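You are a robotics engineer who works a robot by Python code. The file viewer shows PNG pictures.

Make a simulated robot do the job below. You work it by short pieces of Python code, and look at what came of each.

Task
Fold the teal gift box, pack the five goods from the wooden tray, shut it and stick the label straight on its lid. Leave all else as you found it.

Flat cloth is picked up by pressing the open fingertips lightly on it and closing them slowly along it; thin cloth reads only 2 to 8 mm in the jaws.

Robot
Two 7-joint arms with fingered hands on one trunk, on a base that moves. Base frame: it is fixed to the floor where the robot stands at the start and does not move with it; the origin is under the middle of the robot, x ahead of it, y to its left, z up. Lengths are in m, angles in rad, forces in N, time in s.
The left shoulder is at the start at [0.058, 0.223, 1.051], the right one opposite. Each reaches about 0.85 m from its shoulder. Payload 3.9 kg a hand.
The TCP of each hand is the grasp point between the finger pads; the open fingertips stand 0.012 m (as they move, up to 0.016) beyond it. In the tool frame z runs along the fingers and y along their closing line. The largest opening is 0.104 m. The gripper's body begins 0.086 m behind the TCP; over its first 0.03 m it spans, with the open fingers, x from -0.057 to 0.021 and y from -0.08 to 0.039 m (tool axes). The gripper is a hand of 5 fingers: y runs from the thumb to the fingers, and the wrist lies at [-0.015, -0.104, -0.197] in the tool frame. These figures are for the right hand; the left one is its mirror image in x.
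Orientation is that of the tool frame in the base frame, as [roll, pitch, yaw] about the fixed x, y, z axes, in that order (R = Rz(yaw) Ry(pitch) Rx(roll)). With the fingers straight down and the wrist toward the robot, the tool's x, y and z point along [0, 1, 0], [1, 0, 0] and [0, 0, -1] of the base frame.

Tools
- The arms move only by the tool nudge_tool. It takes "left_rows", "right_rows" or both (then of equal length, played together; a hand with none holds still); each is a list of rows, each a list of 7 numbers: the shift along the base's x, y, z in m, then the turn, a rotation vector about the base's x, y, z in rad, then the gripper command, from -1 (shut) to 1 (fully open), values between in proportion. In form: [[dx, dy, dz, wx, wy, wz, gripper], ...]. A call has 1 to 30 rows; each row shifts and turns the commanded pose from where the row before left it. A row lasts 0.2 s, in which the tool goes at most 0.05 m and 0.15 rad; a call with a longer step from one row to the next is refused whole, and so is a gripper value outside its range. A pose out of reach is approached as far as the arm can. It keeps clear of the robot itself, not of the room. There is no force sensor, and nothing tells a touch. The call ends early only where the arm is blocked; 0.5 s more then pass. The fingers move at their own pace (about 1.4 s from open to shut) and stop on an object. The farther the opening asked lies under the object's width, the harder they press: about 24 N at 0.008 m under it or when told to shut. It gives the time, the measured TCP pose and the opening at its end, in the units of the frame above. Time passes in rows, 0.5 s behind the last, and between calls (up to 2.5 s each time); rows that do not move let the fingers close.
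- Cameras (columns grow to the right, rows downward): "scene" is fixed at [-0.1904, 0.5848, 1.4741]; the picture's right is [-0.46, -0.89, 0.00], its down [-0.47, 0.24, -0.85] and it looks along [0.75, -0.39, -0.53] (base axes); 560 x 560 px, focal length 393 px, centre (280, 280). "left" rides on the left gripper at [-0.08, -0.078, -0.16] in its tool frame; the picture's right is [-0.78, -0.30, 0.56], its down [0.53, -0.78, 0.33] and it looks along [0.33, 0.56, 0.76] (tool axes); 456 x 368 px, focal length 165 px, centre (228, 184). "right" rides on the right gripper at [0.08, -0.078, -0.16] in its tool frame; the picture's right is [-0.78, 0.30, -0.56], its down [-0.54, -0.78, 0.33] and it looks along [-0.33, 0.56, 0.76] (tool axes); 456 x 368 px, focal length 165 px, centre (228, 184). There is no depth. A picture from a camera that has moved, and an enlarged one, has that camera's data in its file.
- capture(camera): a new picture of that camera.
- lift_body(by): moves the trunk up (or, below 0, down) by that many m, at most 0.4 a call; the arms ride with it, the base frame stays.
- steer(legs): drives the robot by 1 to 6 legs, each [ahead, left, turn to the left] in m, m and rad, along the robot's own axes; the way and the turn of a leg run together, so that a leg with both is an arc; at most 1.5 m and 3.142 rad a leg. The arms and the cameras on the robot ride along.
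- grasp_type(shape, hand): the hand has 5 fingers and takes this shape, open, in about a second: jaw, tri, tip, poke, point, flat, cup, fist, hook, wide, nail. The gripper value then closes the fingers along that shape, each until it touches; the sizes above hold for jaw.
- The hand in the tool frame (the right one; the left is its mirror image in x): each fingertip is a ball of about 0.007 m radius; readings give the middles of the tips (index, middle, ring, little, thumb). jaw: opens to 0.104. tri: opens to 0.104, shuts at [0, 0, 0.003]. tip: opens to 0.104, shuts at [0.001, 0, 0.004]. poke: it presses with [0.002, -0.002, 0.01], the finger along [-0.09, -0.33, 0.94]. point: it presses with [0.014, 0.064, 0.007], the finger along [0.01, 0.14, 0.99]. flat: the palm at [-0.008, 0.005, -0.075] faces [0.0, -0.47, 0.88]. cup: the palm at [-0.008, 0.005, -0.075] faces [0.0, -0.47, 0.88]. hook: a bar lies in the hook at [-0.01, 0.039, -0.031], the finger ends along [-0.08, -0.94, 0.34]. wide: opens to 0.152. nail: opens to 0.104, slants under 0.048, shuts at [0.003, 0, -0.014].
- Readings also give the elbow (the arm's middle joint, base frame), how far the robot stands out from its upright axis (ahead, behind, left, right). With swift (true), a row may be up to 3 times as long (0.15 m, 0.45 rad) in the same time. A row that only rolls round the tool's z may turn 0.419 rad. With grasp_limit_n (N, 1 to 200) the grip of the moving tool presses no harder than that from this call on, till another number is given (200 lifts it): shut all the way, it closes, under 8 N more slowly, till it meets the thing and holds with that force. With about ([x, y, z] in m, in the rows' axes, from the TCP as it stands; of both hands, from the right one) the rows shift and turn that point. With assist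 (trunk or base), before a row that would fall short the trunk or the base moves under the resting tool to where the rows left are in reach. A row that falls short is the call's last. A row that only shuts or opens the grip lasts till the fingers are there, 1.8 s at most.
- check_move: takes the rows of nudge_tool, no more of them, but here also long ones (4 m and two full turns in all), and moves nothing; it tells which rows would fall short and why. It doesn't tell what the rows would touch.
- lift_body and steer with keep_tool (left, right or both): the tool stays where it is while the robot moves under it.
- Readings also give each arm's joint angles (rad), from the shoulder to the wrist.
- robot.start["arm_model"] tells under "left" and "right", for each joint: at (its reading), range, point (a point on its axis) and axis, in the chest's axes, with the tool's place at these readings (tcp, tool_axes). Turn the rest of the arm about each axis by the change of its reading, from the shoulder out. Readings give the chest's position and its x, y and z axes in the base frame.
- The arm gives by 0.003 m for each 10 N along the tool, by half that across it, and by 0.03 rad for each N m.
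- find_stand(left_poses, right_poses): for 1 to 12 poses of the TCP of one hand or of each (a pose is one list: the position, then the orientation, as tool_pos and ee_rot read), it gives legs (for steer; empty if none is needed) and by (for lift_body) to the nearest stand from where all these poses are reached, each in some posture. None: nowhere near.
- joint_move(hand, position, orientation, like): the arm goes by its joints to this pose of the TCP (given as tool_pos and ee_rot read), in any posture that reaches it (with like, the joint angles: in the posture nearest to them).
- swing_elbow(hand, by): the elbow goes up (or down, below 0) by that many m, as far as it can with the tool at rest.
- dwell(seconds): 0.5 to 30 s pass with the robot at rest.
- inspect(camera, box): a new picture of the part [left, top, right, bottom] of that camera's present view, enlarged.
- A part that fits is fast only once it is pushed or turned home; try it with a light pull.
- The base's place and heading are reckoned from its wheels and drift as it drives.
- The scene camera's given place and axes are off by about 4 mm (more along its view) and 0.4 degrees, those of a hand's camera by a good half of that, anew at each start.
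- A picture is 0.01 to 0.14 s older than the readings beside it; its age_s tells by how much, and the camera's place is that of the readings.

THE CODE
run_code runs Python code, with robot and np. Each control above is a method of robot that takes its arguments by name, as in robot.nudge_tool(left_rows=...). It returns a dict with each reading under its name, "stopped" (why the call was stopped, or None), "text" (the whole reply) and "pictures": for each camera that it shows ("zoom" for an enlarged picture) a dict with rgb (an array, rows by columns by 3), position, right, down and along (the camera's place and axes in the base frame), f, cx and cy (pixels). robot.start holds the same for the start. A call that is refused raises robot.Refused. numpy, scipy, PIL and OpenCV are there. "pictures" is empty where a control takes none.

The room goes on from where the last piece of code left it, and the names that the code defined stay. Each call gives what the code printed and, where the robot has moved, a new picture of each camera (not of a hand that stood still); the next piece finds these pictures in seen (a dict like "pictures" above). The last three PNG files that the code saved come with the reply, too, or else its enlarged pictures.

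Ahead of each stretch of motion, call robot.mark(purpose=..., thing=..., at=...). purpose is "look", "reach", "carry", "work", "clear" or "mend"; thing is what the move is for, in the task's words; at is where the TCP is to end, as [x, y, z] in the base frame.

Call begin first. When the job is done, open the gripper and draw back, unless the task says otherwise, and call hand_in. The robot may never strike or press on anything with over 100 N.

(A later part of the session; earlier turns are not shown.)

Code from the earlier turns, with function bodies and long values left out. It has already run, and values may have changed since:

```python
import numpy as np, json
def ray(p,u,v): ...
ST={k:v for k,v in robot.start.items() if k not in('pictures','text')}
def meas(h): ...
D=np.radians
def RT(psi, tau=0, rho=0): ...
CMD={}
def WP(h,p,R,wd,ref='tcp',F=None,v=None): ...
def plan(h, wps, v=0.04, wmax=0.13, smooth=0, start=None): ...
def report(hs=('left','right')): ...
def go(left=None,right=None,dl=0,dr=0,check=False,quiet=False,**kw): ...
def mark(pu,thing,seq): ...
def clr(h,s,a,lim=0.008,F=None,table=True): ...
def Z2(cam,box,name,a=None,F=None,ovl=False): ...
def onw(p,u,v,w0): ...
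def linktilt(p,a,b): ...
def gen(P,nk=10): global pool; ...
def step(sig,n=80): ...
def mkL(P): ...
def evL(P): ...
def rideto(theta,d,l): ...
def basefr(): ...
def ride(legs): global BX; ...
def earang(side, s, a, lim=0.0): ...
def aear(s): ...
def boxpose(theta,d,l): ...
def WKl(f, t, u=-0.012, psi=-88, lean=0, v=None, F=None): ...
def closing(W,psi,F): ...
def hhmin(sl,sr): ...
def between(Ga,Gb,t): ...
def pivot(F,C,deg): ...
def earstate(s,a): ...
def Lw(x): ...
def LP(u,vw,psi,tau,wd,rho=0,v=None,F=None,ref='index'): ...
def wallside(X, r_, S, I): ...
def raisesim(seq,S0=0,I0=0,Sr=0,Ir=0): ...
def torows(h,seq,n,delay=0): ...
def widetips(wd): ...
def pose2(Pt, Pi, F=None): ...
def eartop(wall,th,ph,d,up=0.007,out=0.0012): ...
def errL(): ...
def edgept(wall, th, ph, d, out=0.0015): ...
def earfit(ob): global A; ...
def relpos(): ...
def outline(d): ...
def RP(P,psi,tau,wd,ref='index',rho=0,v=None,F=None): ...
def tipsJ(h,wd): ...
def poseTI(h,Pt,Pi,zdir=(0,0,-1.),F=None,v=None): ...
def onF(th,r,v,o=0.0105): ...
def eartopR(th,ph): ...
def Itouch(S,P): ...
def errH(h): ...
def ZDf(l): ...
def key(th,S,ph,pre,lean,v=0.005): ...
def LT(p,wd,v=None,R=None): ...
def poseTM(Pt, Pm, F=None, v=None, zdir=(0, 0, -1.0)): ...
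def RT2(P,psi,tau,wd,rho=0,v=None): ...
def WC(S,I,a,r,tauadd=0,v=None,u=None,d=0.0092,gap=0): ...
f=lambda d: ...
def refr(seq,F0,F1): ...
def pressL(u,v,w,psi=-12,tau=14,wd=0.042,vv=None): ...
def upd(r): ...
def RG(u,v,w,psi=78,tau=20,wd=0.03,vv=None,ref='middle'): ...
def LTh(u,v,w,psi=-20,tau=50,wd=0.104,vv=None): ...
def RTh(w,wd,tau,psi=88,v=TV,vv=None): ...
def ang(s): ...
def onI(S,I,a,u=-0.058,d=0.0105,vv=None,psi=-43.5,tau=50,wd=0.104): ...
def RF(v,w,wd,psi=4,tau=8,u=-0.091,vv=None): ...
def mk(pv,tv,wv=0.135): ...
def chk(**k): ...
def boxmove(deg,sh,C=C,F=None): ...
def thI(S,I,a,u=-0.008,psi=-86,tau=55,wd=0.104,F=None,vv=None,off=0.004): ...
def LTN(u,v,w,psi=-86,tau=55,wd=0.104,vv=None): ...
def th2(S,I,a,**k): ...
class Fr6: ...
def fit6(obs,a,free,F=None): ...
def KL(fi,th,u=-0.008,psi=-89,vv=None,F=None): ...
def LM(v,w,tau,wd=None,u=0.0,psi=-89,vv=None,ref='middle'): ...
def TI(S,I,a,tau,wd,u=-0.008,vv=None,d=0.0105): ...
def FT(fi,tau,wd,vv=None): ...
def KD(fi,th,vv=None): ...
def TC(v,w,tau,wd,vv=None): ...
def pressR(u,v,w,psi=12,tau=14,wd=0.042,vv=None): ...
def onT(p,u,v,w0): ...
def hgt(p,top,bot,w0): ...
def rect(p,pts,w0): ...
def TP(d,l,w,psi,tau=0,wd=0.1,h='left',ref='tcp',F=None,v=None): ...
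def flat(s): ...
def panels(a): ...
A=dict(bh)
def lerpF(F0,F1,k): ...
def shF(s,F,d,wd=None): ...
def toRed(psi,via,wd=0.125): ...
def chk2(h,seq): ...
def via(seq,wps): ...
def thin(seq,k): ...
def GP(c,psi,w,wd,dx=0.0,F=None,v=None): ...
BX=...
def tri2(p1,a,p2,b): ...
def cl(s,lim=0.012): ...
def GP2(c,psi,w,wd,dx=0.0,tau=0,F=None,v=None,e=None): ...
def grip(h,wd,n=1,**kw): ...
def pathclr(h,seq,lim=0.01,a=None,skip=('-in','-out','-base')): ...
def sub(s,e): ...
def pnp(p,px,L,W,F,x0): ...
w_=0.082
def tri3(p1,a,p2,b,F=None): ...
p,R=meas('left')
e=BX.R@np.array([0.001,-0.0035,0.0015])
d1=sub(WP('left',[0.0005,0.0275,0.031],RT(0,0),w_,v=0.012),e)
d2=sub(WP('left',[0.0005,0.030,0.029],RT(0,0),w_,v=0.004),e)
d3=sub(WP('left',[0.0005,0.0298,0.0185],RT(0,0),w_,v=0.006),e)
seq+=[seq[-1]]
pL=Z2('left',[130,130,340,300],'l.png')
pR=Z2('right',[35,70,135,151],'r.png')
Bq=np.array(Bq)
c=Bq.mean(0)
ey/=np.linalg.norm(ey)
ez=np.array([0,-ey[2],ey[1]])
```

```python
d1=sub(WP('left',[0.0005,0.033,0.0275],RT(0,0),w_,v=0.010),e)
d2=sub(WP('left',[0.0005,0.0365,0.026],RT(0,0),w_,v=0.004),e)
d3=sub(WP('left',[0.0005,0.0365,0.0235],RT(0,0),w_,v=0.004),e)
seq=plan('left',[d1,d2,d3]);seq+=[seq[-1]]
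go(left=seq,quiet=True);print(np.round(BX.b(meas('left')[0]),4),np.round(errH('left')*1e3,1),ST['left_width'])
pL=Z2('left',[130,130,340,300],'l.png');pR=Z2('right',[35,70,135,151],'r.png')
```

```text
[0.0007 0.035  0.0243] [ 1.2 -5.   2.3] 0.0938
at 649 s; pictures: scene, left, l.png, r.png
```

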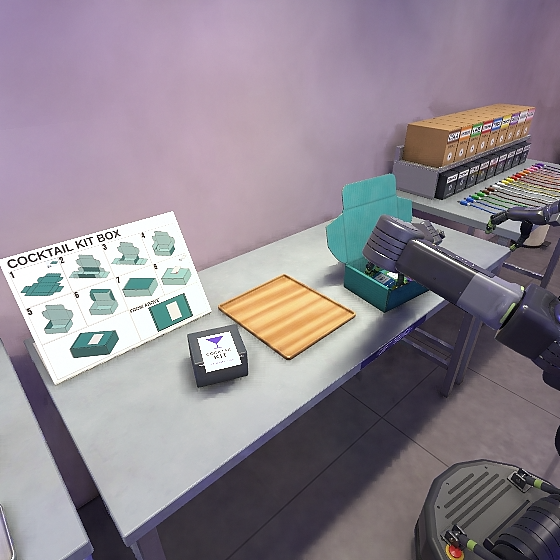

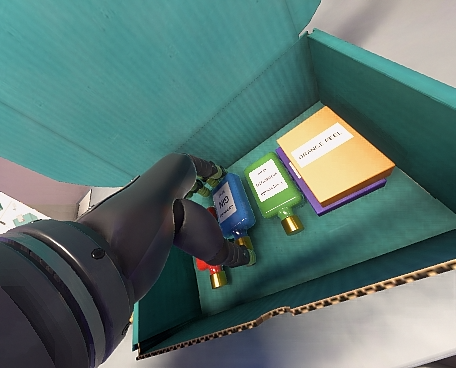

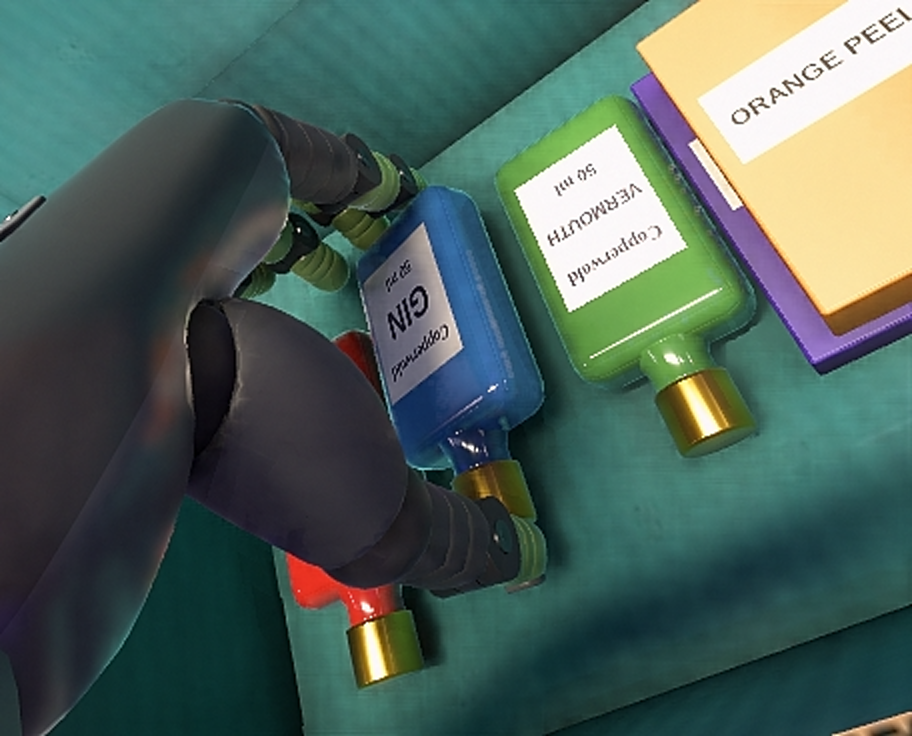

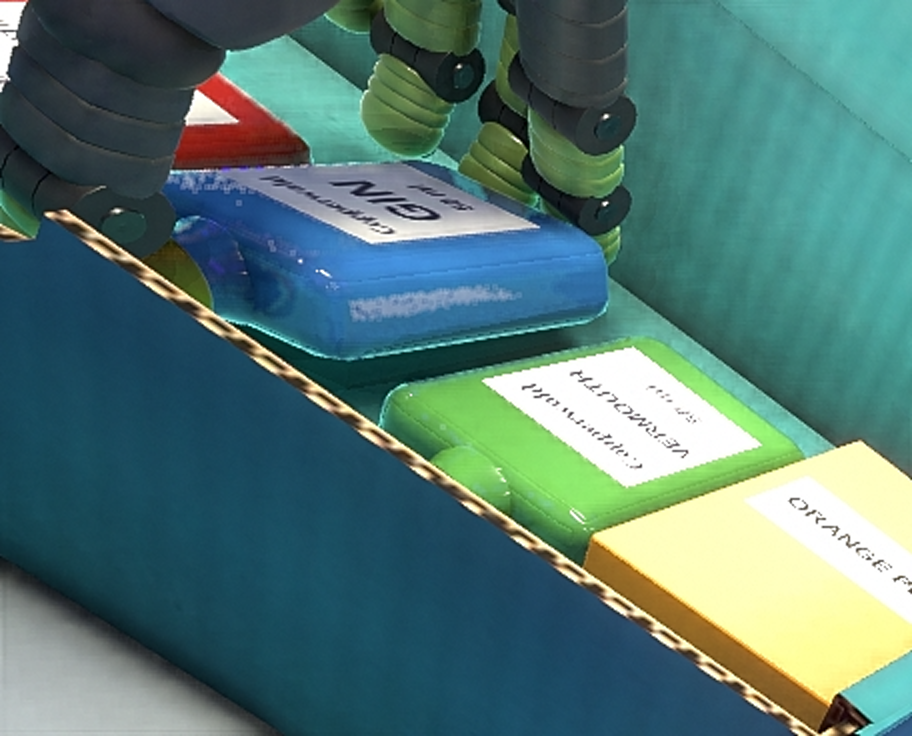

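```python
d3=sub(WP('left',[0.0005,0.036,0.0165],RT(0,0),w_,v=0.005),e)
seq=plan('left',[d3]);seq+=[seq[-1]]
mark('carry','blue bottle',seq)
go(left=seq,quiet=True);print(np.round(BX.b(meas('left')[0]),4),np.round(errH('left')*1e3,1),ST['left_width'])
mark('clear','blue bottle',seq)
grip('left',0.110,grasp_limit_n=200);print(ST['left_width'],np.round(BX.b(meas('left')[0]),4))
pL=Z2('left',[130,130,340,300],'l.png');pR=Z2('right',[0,0,250,202],'r.png',ovl=True)
```

```text
[0.     0.0342 0.0183] [ 0.5 -5.3  3.3] 0.094
0.1089 [0.0019 0.0358 0.0154]
at 651 s; pictures: scene, left, l.png, r.png
```

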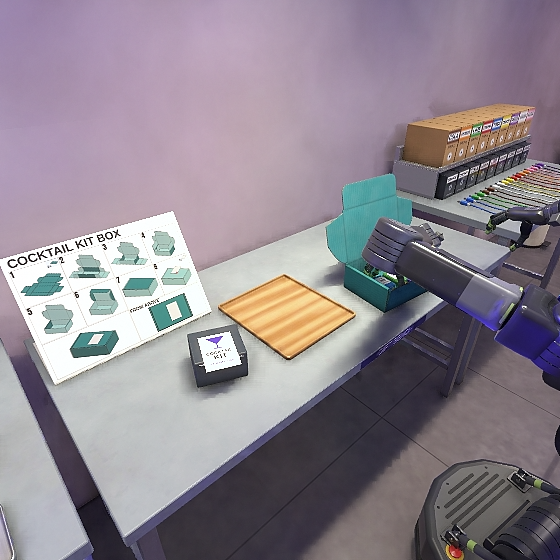

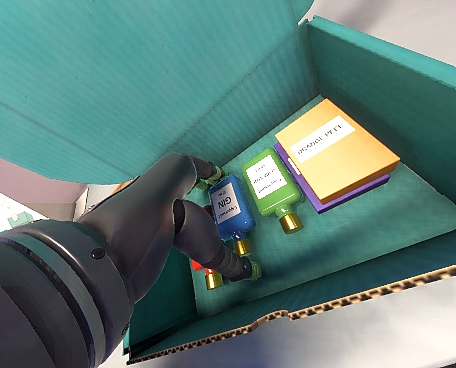

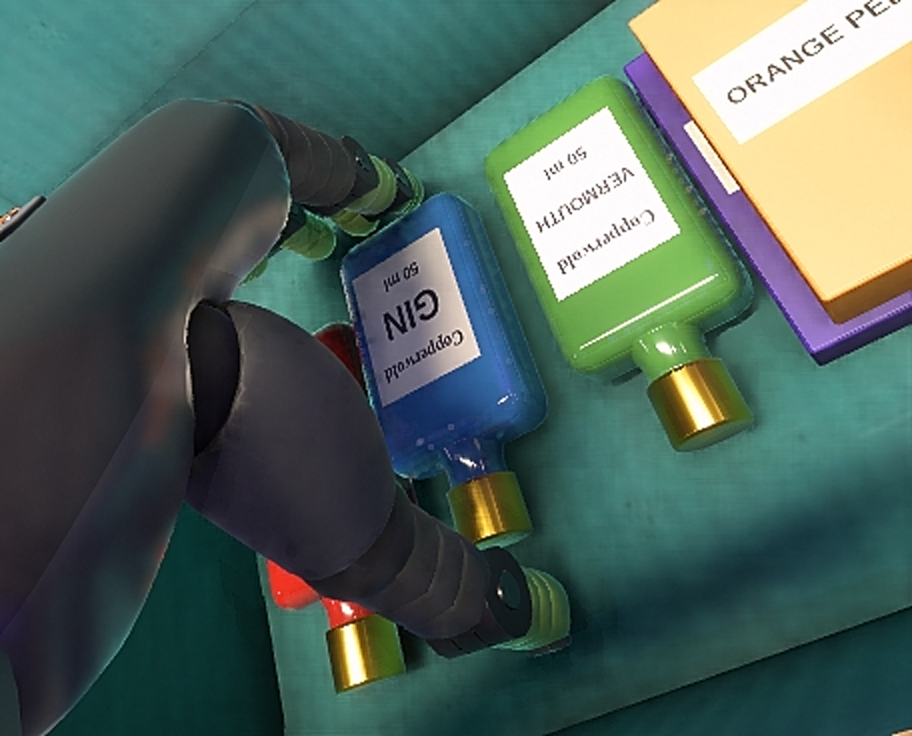

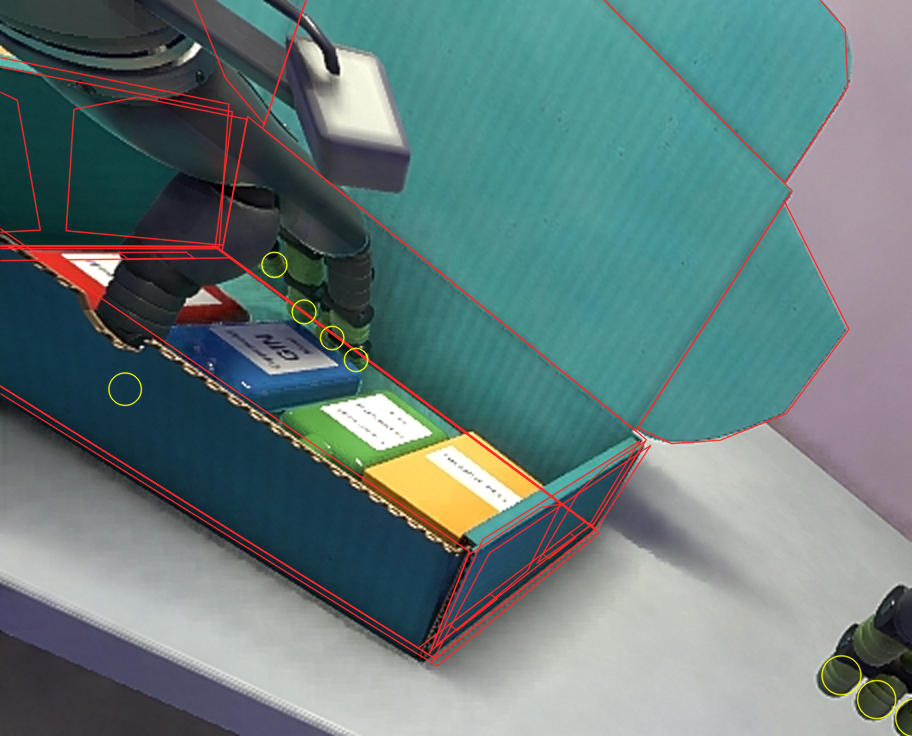

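```python
print('red cap',np.round(onw(pL,375,683,0.011),4))
print(A)
```

```text
red cap [-0.0624  0.0843  0.011 ]
{'F': 85, 'B': 85, 'lid': -8, 'T': np.float64(-1.4855321027644564), 'eBR': 90, 'eFR': 90, 'SR': 88.5, 'IR': 181.5, 'eBL': 90, 'eFL': 90, 'SL': 88.5, 'IL': 181.5}
at 651 s; pictures: none, as the robot has not moved
```

```python
P=panels(A)
for k in ['B','lid','T','fL','fR','F']: print(k,np.round(P[k],4).tolist())
am=robot.start['arm_model']['left'];print([ (j['range']) for j in am['joints']] if 'joints' in am else am)
```

```text
B [[0.083, -0.126, 0.003], [0.083, 0.126, 0.003], [0.0897, 0.126, 0.0792], [0.0897, -0.126, 0.0792]]
lid [[0.0897, -0.118, 0.0792], [0.0897, 0.118, 0.0792], [0.1261, 0.118, 0.2371], [0.1261, -0.118, 0.2371]]
T [[0.1261, -0.113, 0.2371], [0.1261, 0.113, 0.2371], [0.1395, 0.113, 0.2889], [0.1436, 0.097, 0.3048], [0.1436, -0.097, 0.3048], [0.1395, -0.113, 0.2889]]
fL [[0.0902, 0.118, 0.0816], [0.0916, 0.14, 0.0875], [0.0965, 0.163, 0.1089], [0.1055, 0.186, 0.1479], [0.1192, 0.186, 0.2073], [0.1246, 0.118, 0.2307]]
fR [[0.0902, -0.118, 0.0816], [0.0916, -0.14, 0.0875], [0.0965, -0.163, 0.1089], [0.1055, -0.186, 0.1479], [0.1192, -0.186, 0.2073], [0.1246, -0.118, 0.2307]]
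F [[-0.083, -0.126, 0.003], [-0.083, 0.126, 0.003], [-0.0897, 0.126, 0.0797], [-0.0897, -0.126, 0.0797]]
{'at': [1.48196, 0.10315, -1.01316, 1.7935, 0.68033, -2.00992, 1.20864], 'range': [[-1.15192, 2.96706], [-0.40143, 2.56563], [-2.56563, 2.56563], [0.03491, 2.51327], [-2.86234, 2.86234], [-2.00713, 2.00713], [-3.00197, 3.00197]], 'point': [[0.039, 0.1556, 0.0002], [0.039, 0.2252, 0.0001], [0.1364, 0.2352, -0.0085], [0.3663, 0.2419, -0.0182], [0.3776, 0.1584, 0.0335], [0.3593, -0.0153, 0.1419], [0.3993, -0.0154, 0.1042]], 'axis': [[-0.0003, -1.0, 0.002], [0.0878, 0.0019, 0.9961], [-0.9909, -0.1025, 0.0875], [-0.0203, -0.528, -0.849], [0.0889, 0.8449, -0.5275], [-0.6422, -0.3562, -0.6787], [-0.7269, 0.0021, 0.6867]], 'slides': [False, False, False, False, False, False, False], 'tcp': [0.4953, -0.0309, -0.035], 'tool_axes': [[0.0002, 1.0, -0.003], [0.9859, 0.0003, 0.1673], [0.1673, -0.0029, -0.9859]]}
at 651 s; pictures: none, as the robot has not moved
```

```python
HL=np.array([0.0897,0,0.0792]);ey_=np.array([0,1.,0])
def es(th): return np.array([-np.cos(D(th)),0,np.sin(D(th))])
def nin(th): return np.array([-np.sin(D(th)),0,-np.cos(D(th))])
def flappt(th,s,b,ph,sd,off=0.0014):
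    c,sn=np.cos(D(ph)),np.sin(D(ph))
    return HL+s*es(th)+sd*0.118*ey_+b*(c*sd*ey_+sn*nin(th))-off*(c*nin(th)-sn*sd*ey_)
def tuckpt(th,t,al,v=0,off=0.0014):
    c,sn=np.cos(D(al)),np.sin(D(al))
    return HL+0.162*es(th)+v*ey_+t*(c*es(th)+sn*nin(th))-off*(c*nin(th)-sn*es(th))
def AA(th,al=0,fl=0,fr=None): return dict(A,lid=95-th,T=al,fL=fl,fR=fl if fr is None else fr)
PIN=(0,0,0.0035)
TV=0.03
def tk(th,al,tau,wd,t=0.054,v=None,psi=0): return WP('left',tuckpt(th,t,al,TV),RT(psi,tau),wd,PIN,v=v)
e=meas('left')[0]-CMD['left'][0]
a1=sub(WP('left',[0.0,0.036,0.065],RT(0,0),0.11,v=0.025),e)
a2=WP('left',[-0.002,0.034,0.13],RT(0,2),0.10,v=0.045)
a3=WP('left',[0.05,0.032,0.27],RT(0,8),0.05,v=0.048)
a4=WP('left',[0.10,0.03,0.335],RT(0,8),0.044,v=0.04)
a5=tk(103,-1.5,8,0.044,t=0.098,v=0.03)
a6=tk(103,-1.5,8,0.044,t=0.085,v=0.02)
seqA=plan('left',[a1,a2,a3,a4,a5,a6],smooth=1);seqA+=[seqA[-1]]
print(len(seqA),pathclr('left',seqA,0.02),chk(left=seqA))
als=np.linspace(0,118,12)
arc=[tk(103-8*np.sin(np.pi*a/140),a,8+67*a/118,0.003,v=0.015) for a in als]
full=seqA+plan('left',[tk(103,-1.5,8,0.044)]+arc,start=seqA[-1])
print(len(full),chk(left=full))
for a,s in zip(als,arc): print(round(a),{k:v for k,v in clr('left',s,AA(103-8*np.sin(np.pi*a/140),a),0.012,table=False).items()})
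```

```text
13 {'thumb-F': 15, 'middle-B': 18, 'index-B': 19, 'ring-B': 17, 'little-B': 19, 'middle-T': 18, 'index-T': 19, 'thumb-T': 20} every row is in reach
27 every row is in reach
0 {'thumb-T': 0, 'index-T': -1, 'ring-T': -1, 'little-T': -5, 'middle-T': 0}
11 {'thumb-T': 1, 'index-T': -1, 'ring-T': 0, 'little-T': -3, 'middle-T': 0}
21 {'thumb-T': 1, 'index-T': -1, 'ring-T': 0, 'little-T': -1, 'middle-T': 0}
32 {'thumb-T': 1, 'index-T': -1, 'ring-T': 1, 'little-T': 0, 'middle-T': 0}
43 {'thumb-T': 0, 'index-T': -1, 'ring-T': 1, 'little-T': 2, 'middle-T': 0}
54 {'thumb-T': 0, 'index-T': -1, 'ring-T': 1, 'little-T': 3, 'middle-T': 0}
64 {'thumb-T': 0, 'index-T': -1, 'ring-T': 1, 'little-T': 5, 'middle-T': 0}
75 {'thumb-T': 0, 'index-T': -1, 'ring-T': 2, 'little-T': 6, 'middle-T': -1}
86 {'thumb-T': -1, 'index-T': -1, 'ring-T': 2, 'little-T': 6, 'middle-T': -1}
97 {'thumb-T': -1, 'index-T': -2, 'ring-T': 1, 'little-T': 7, 'middle-T': -1}
107 {'thumb-T': -1, 'index-T': -2, 'ring-T': 1, 'little-T': 8, 'middle-T': -2}
118 {'thumb-T': -2, 'index-T': -2, 'ring-T': 1, 'little-T': 8, 'middle-T': -2}
at 651 s; pictures: scene
```

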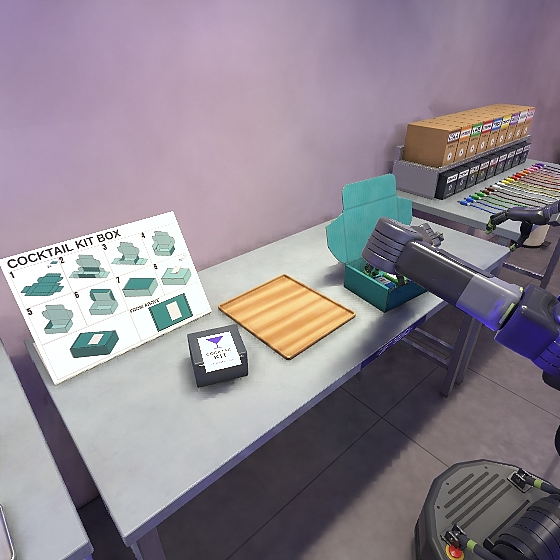

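```python
mark('reach','tuck flap of the lid',[tk(103,-1.5,8,0.044)])
go(left=seqA)
pL=Z2('left',[100,100,400,342],'l.png',ovl=True);pS=Z2('scene',[310,130,470,320],'s.png',ovl=True);pR=Z2('right',[0,0,250,202],'r.png')
```

```text
left tcp [0.1492 0.0233 0.3221] err mm [ 0.9 -6.7 -0.4] rot deg [ 0.   0.3 -0.1] w 0.0434 elbow [-0.234  0.174  0.392] q [2.19, -0.087, -1.684, 0.374, 1.484, -1.26, 0.548]
    idx [0.1788 0.0178 0.3218] mid [0.1795 0.0348 0.3221] thumb [0.1197 0.0244 0.315 ]
right tcp [-0.1581 -0.2721  0.1489] err mm [ 1.9 -2.1 -1.1] rot deg [-0.  -0.1 -0.1] w 0.0685 elbow [-0.519 -0.53   0.283] q [2.463, 1.445, -2.117, 2.47, 0.916, -1.016, 1.089]
    idx [-0.1179 -0.2628  0.1594] mid [-0.1169 -0.2794  0.1597] thumb [-0.1975 -0.2755  0.1314]
t 654.5 chest [0.0147, -0.2934, 1.0576]
at 654 s; pictures: scene, left, l.png, s.png, r.png
```

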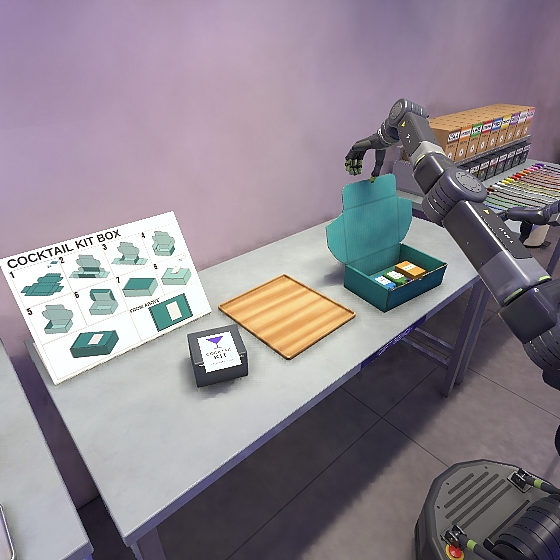

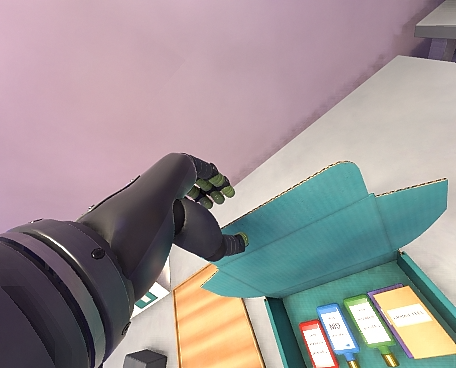

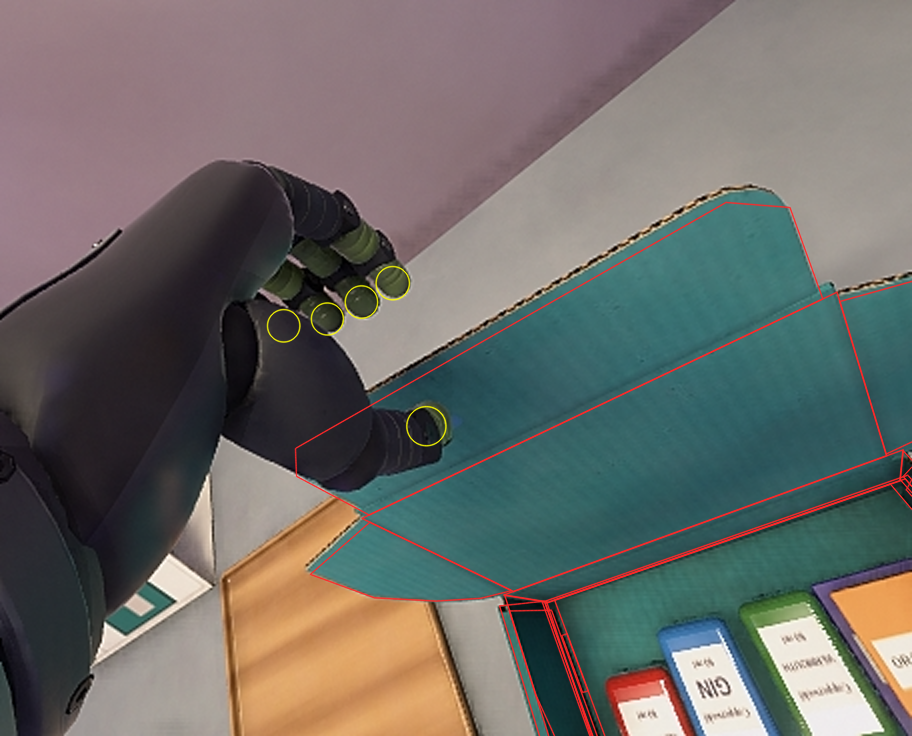

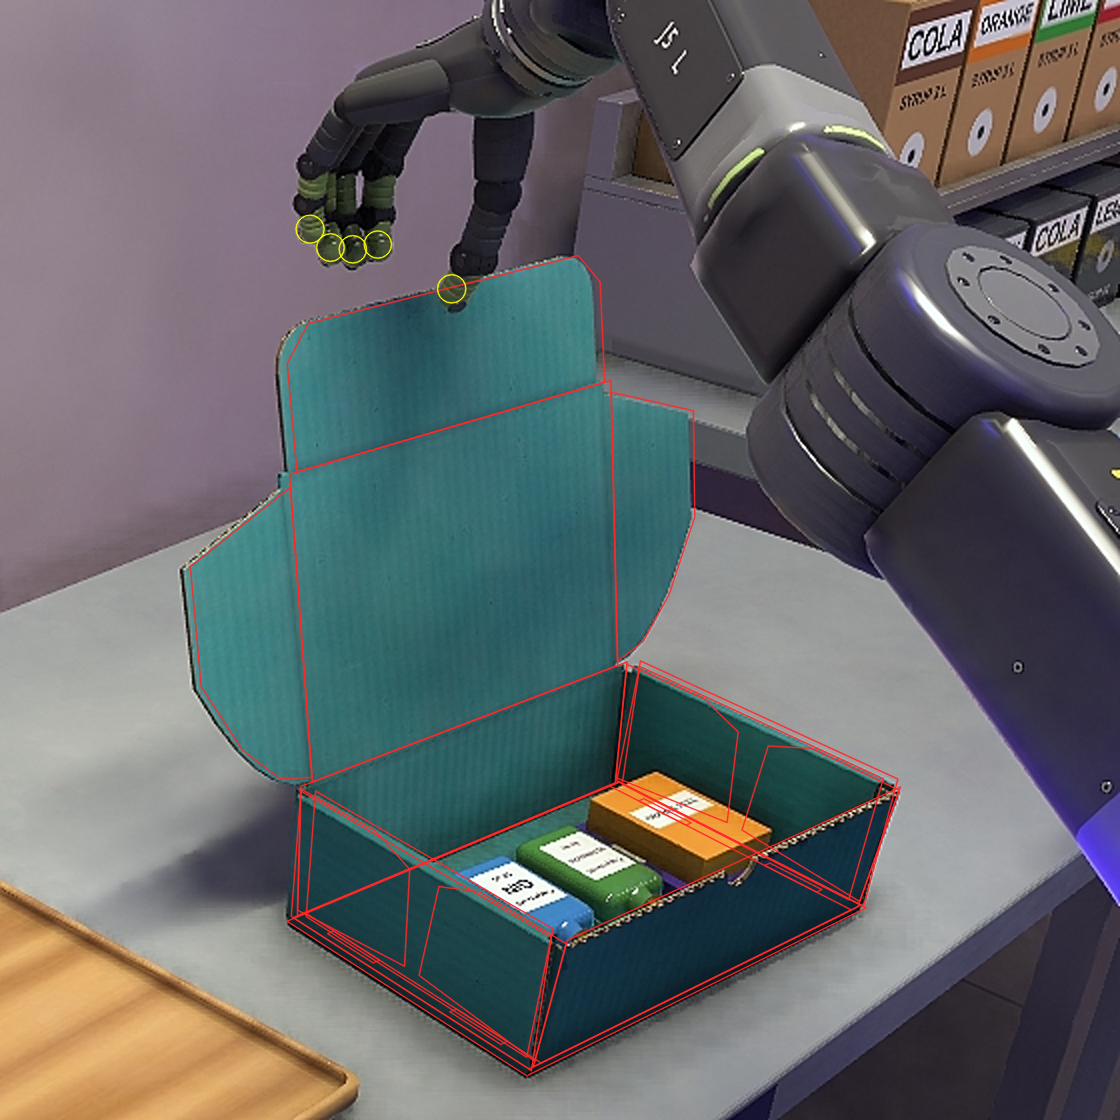

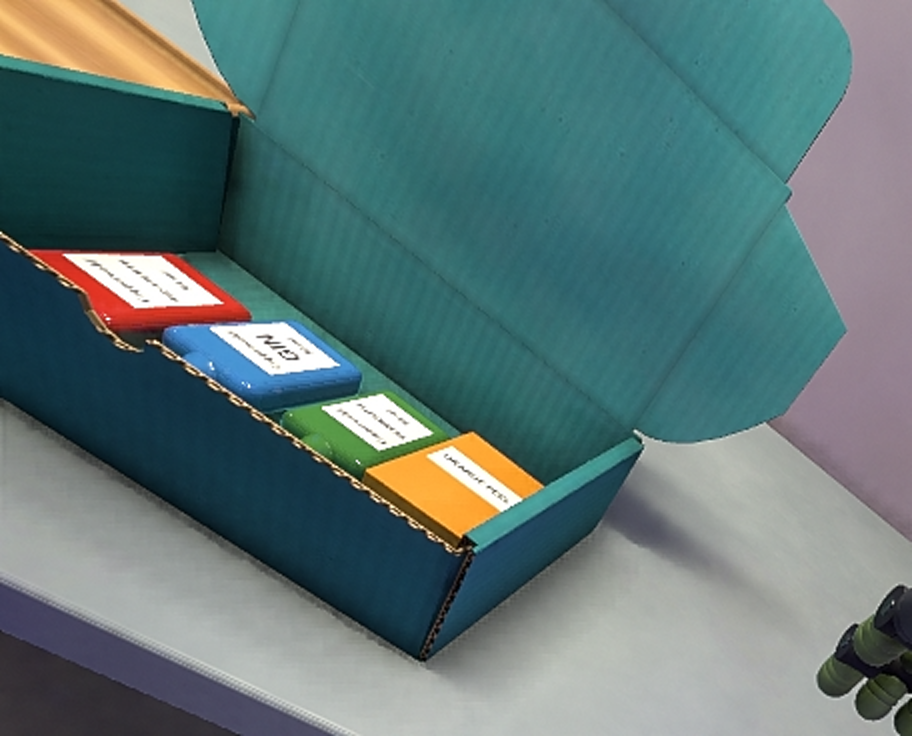

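```python
e=meas('left')[0]-CMD['left'][0];e=BX.R@np.array([0.001,-0.005,0.0])
TV=0.025
s=sub(tk(103.3,-0.5,8,0.026,t=0.055,v=0.015),e)
seq=plan('left',[s]);seq+=[seq[-1]]
go(left=seq,quiet=True,grasp_limit_n=12)
grip('left',0.0,grasp_limit_n=12)
report(('left',));print(ST['left_fingertips'])
pL=Z2('left',[140,130,340,291],'l.png',ovl=True);pS=Z2('scene',[320,140,420,240],'s.png',ovl=True)
```

```text
left tcp [0.1419 0.026  0.2955] err mm [ 1.9 -4.   2.1] rot deg [ 0.2  0.3 -0.3] w 0.0 elbow [-0.221  0.215  0.388] q [2.176, 0.045, -1.705, 0.661, 1.435, -1.241, 0.714]
    idx [0.1474 0.0218 0.2925] mid [0.1482 0.0373 0.2939] thumb [0.133  0.0255 0.2916]
t 657.4 chest [0.0146, -0.2934, 1.0576]
[[-0.0042, 0.0051, 0.0037], [0.0113, 0.006, 0.0025], [0.0278, 0.0062, 0.0012], [0.0419, 0.0104, -0.0124], [-0.0006, -0.0093, 0.0027]]
at 657 s; pictures: scene, left, l.png, s.png
```

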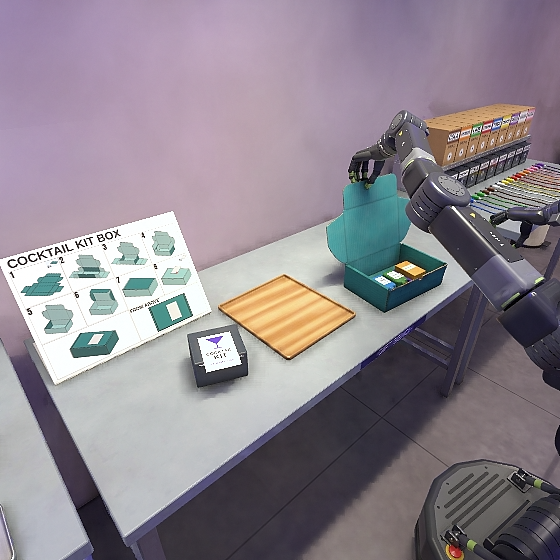

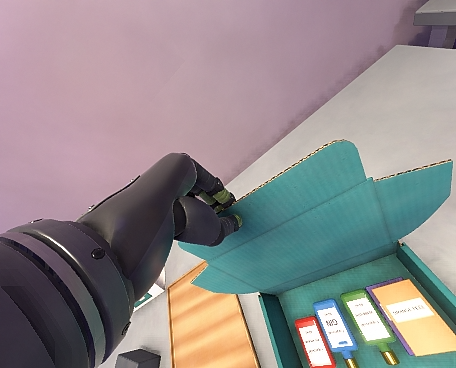

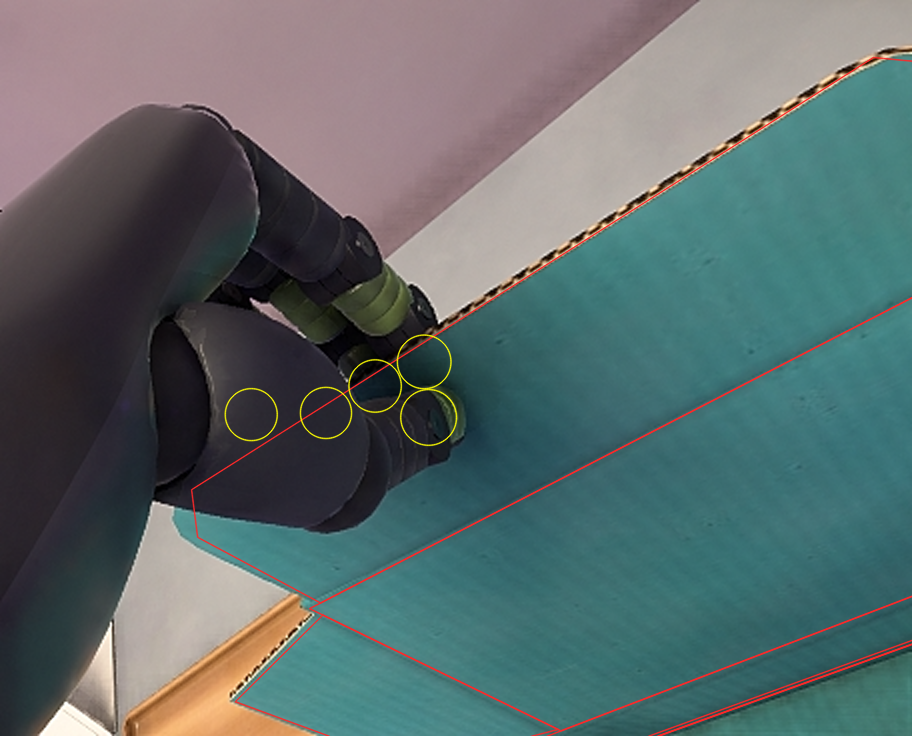

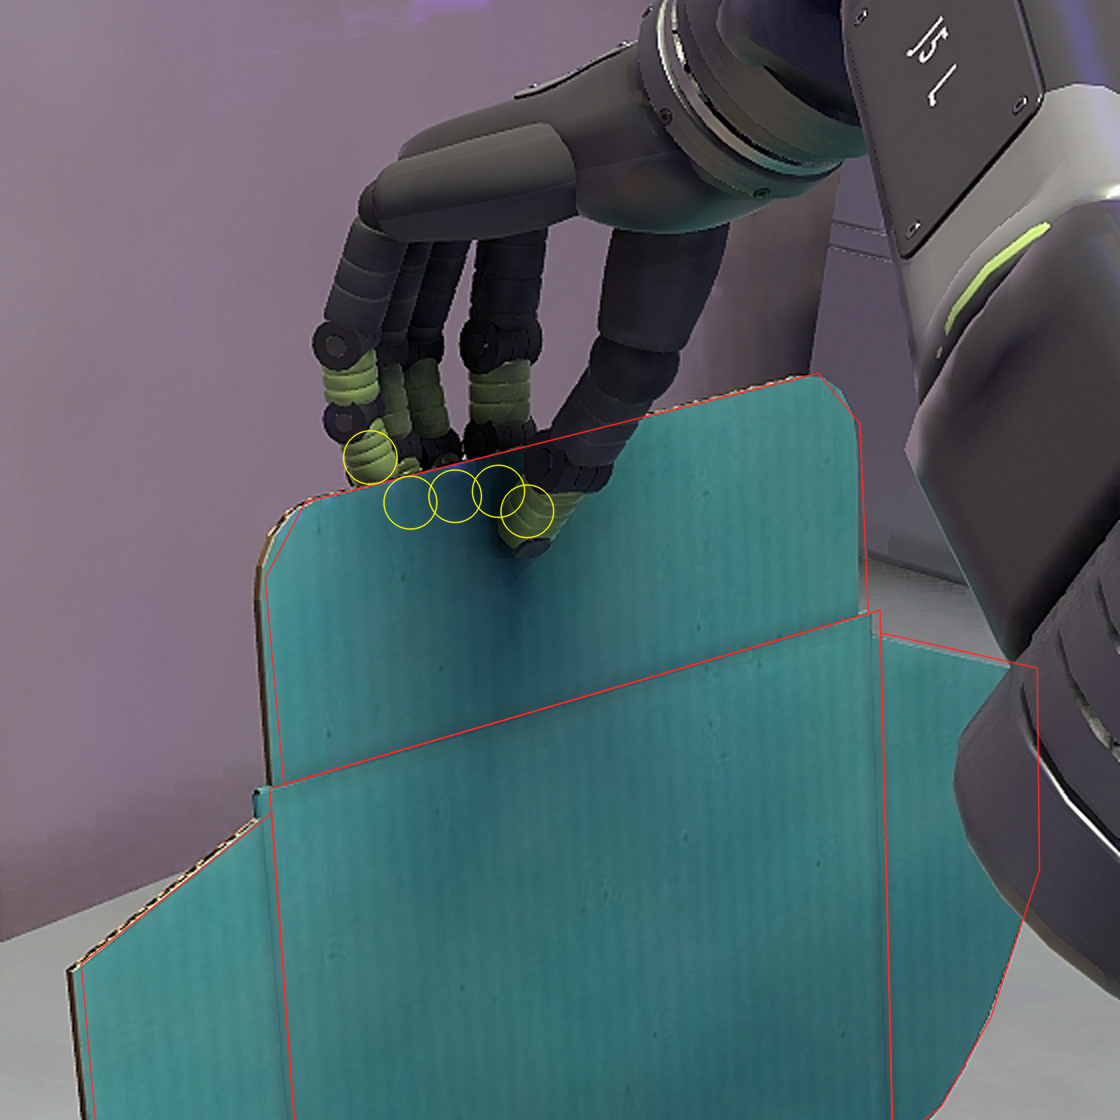

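```python
e=meas('left')[0]-CMD['left'][0]
def tarc(a): return sub(tk(103-7*np.sin(np.pi*min(a,140)/140),a,8+67*a/118,0.0,t=0.056,v=0.012),BX.R@np.array([0.001,-0.004,0.001]))
seq=plan('left',[tarc(a) for a in np.linspace(6,60,7)]);seq+=[seq[-1]]
mark('work','tuck flap of the lid',[tarc(118)])
go(left=seq);print(len(seq),ST['left_fingertips'])
pS=Z2('scene',[310,150,470,320],'s.png',a=AA(103-7*np.sin(np.pi*60/140),60),ovl=True);pR=Z2('right',[0,0,250,202],'r.png',a=AA(103-7*np.sin(np.pi*60/140),60),ovl=True)
```

```text
left tcp [0.0586 0.0251 0.2846] err mm [-0.8 -3.9  8.6] rot deg [ 0.4 -0.5 -0.1] w 0.0 elbow [-0.25   0.321  0.417] q [2.337, 0.363, -1.96, 1.766, 0.649, -1.262, 1.752]
    idx [0.0675 0.0191 0.2859] mid [0.0672 0.0377 0.2866] thumb [0.0567 0.0264 0.2797]
right tcp [-0.1605 -0.2719  0.1473] err mm [-0.5 -1.9 -2.7] rot deg [-0.  -0.1 -0.1] w 0.0685 elbow [-0.519 -0.528  0.275] q [2.47, 1.449, -2.114, 2.466, 0.929, -1.018, 1.079]
    idx [-0.1203 -0.2627  0.1578] mid [-0.1193 -0.2792  0.1581] thumb [-0.1999 -0.2753  0.1297]
t 659.7 chest [0.0141, -0.2923, 1.0561]
9 [[-0.006, 0.0074, 0.005], [0.0126, 0.0076, 0.0044], [0.028, 0.0076, 0.0009], [0.0419, 0.0104, -0.0124], [0.0012, -0.0048, 0.0023]]
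at 660 s; pictures: scene, left, s.png, r.png
```

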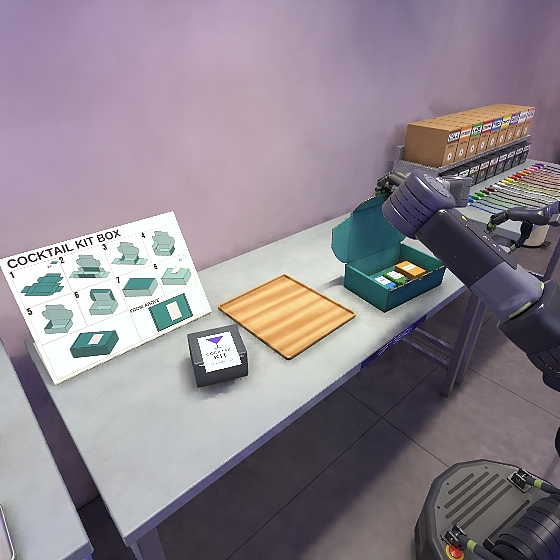

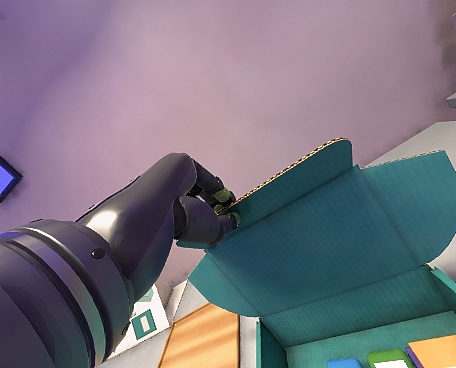

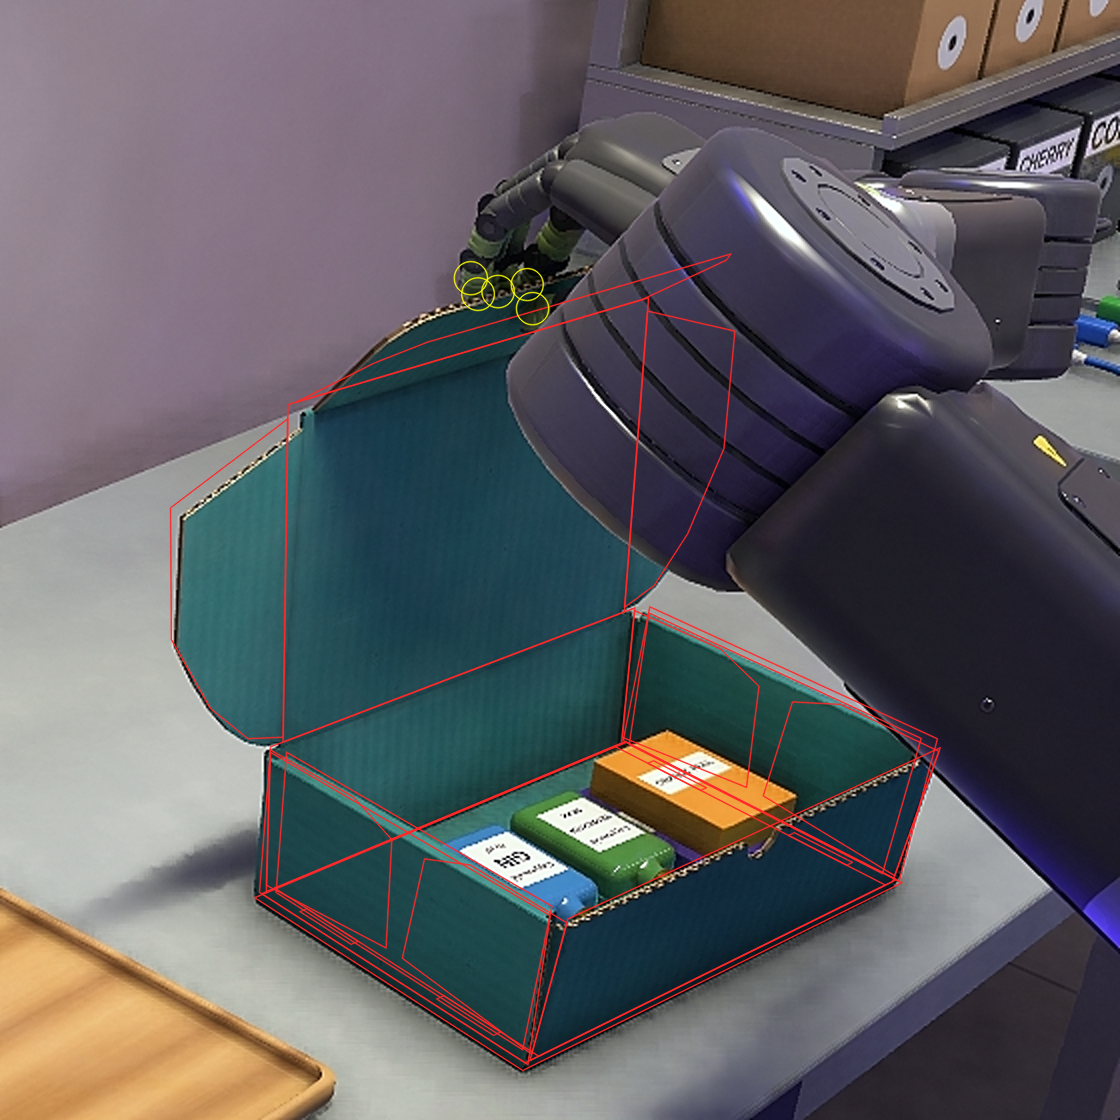

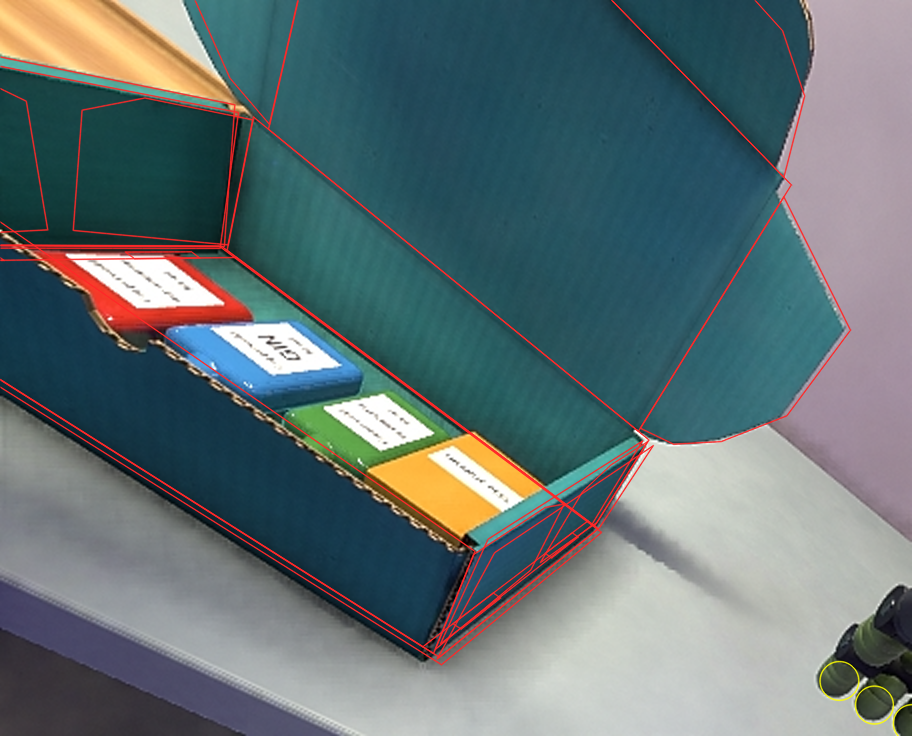

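```python
def tarc(a): return sub(tk(103-7*np.sin(np.pi*min(a,140)/140),a,8+67*a/118,0.0,t=0.056,v=0.012),BX.R@np.array([0.0,-0.004,0.005]))
seq=plan('left',[tarc(a) for a in np.linspace(68,116,6)]);seq+=[seq[-1]]
go(left=seq);print(len(seq),ST['left_fingertips'])
a_=AA(103-7*np.sin(np.pi*116/140),116)
pS=Z2('scene',[310,150,470,320],'s.png',a=a_,ovl=True);pL=Z2('left',[100,80,456,368],'l.png',a=a_,ovl=True)
```

```text
left tcp [0.0585 0.0245 0.2298] err mm [-0.2 -4.5  9.5] rot deg [-0.3 -1.2  0.1] w 0.0 elbow [-0.21   0.287  0.347] q [2.105, 0.255, -2.229, 1.834, -0.134, -1.696, 2.185]
    idx [0.0659 0.0182 0.2369] mid [0.0649 0.0366 0.2373] thumb [0.0598 0.025  0.2225]
right tcp [-0.1604 -0.2722  0.1475] err mm [-0.4 -2.2 -2.5] rot deg [-0.  -0.1 -0.1] w 0.0685 elbow [-0.519 -0.53   0.278] q [2.477, 1.449, -2.107, 2.468, 0.939, -1.023, 1.077]
    idx [-0.1201 -0.263   0.158 ] mid [-0.1192 -0.2796  0.1583] thumb [-0.1997 -0.2756  0.1299]
t 661.4 chest [0.015, -0.2922, 1.0531]
6 [[-0.0063, 0.0087, 0.0053], [0.0121, 0.0089, 0.0042], [0.0278, 0.0072, 0.0014], [0.0419, 0.0104, -0.0124], [0.0006, -0.0067, 0.0031]]
at 661 s; pictures: scene, left, s.png, l.png
```

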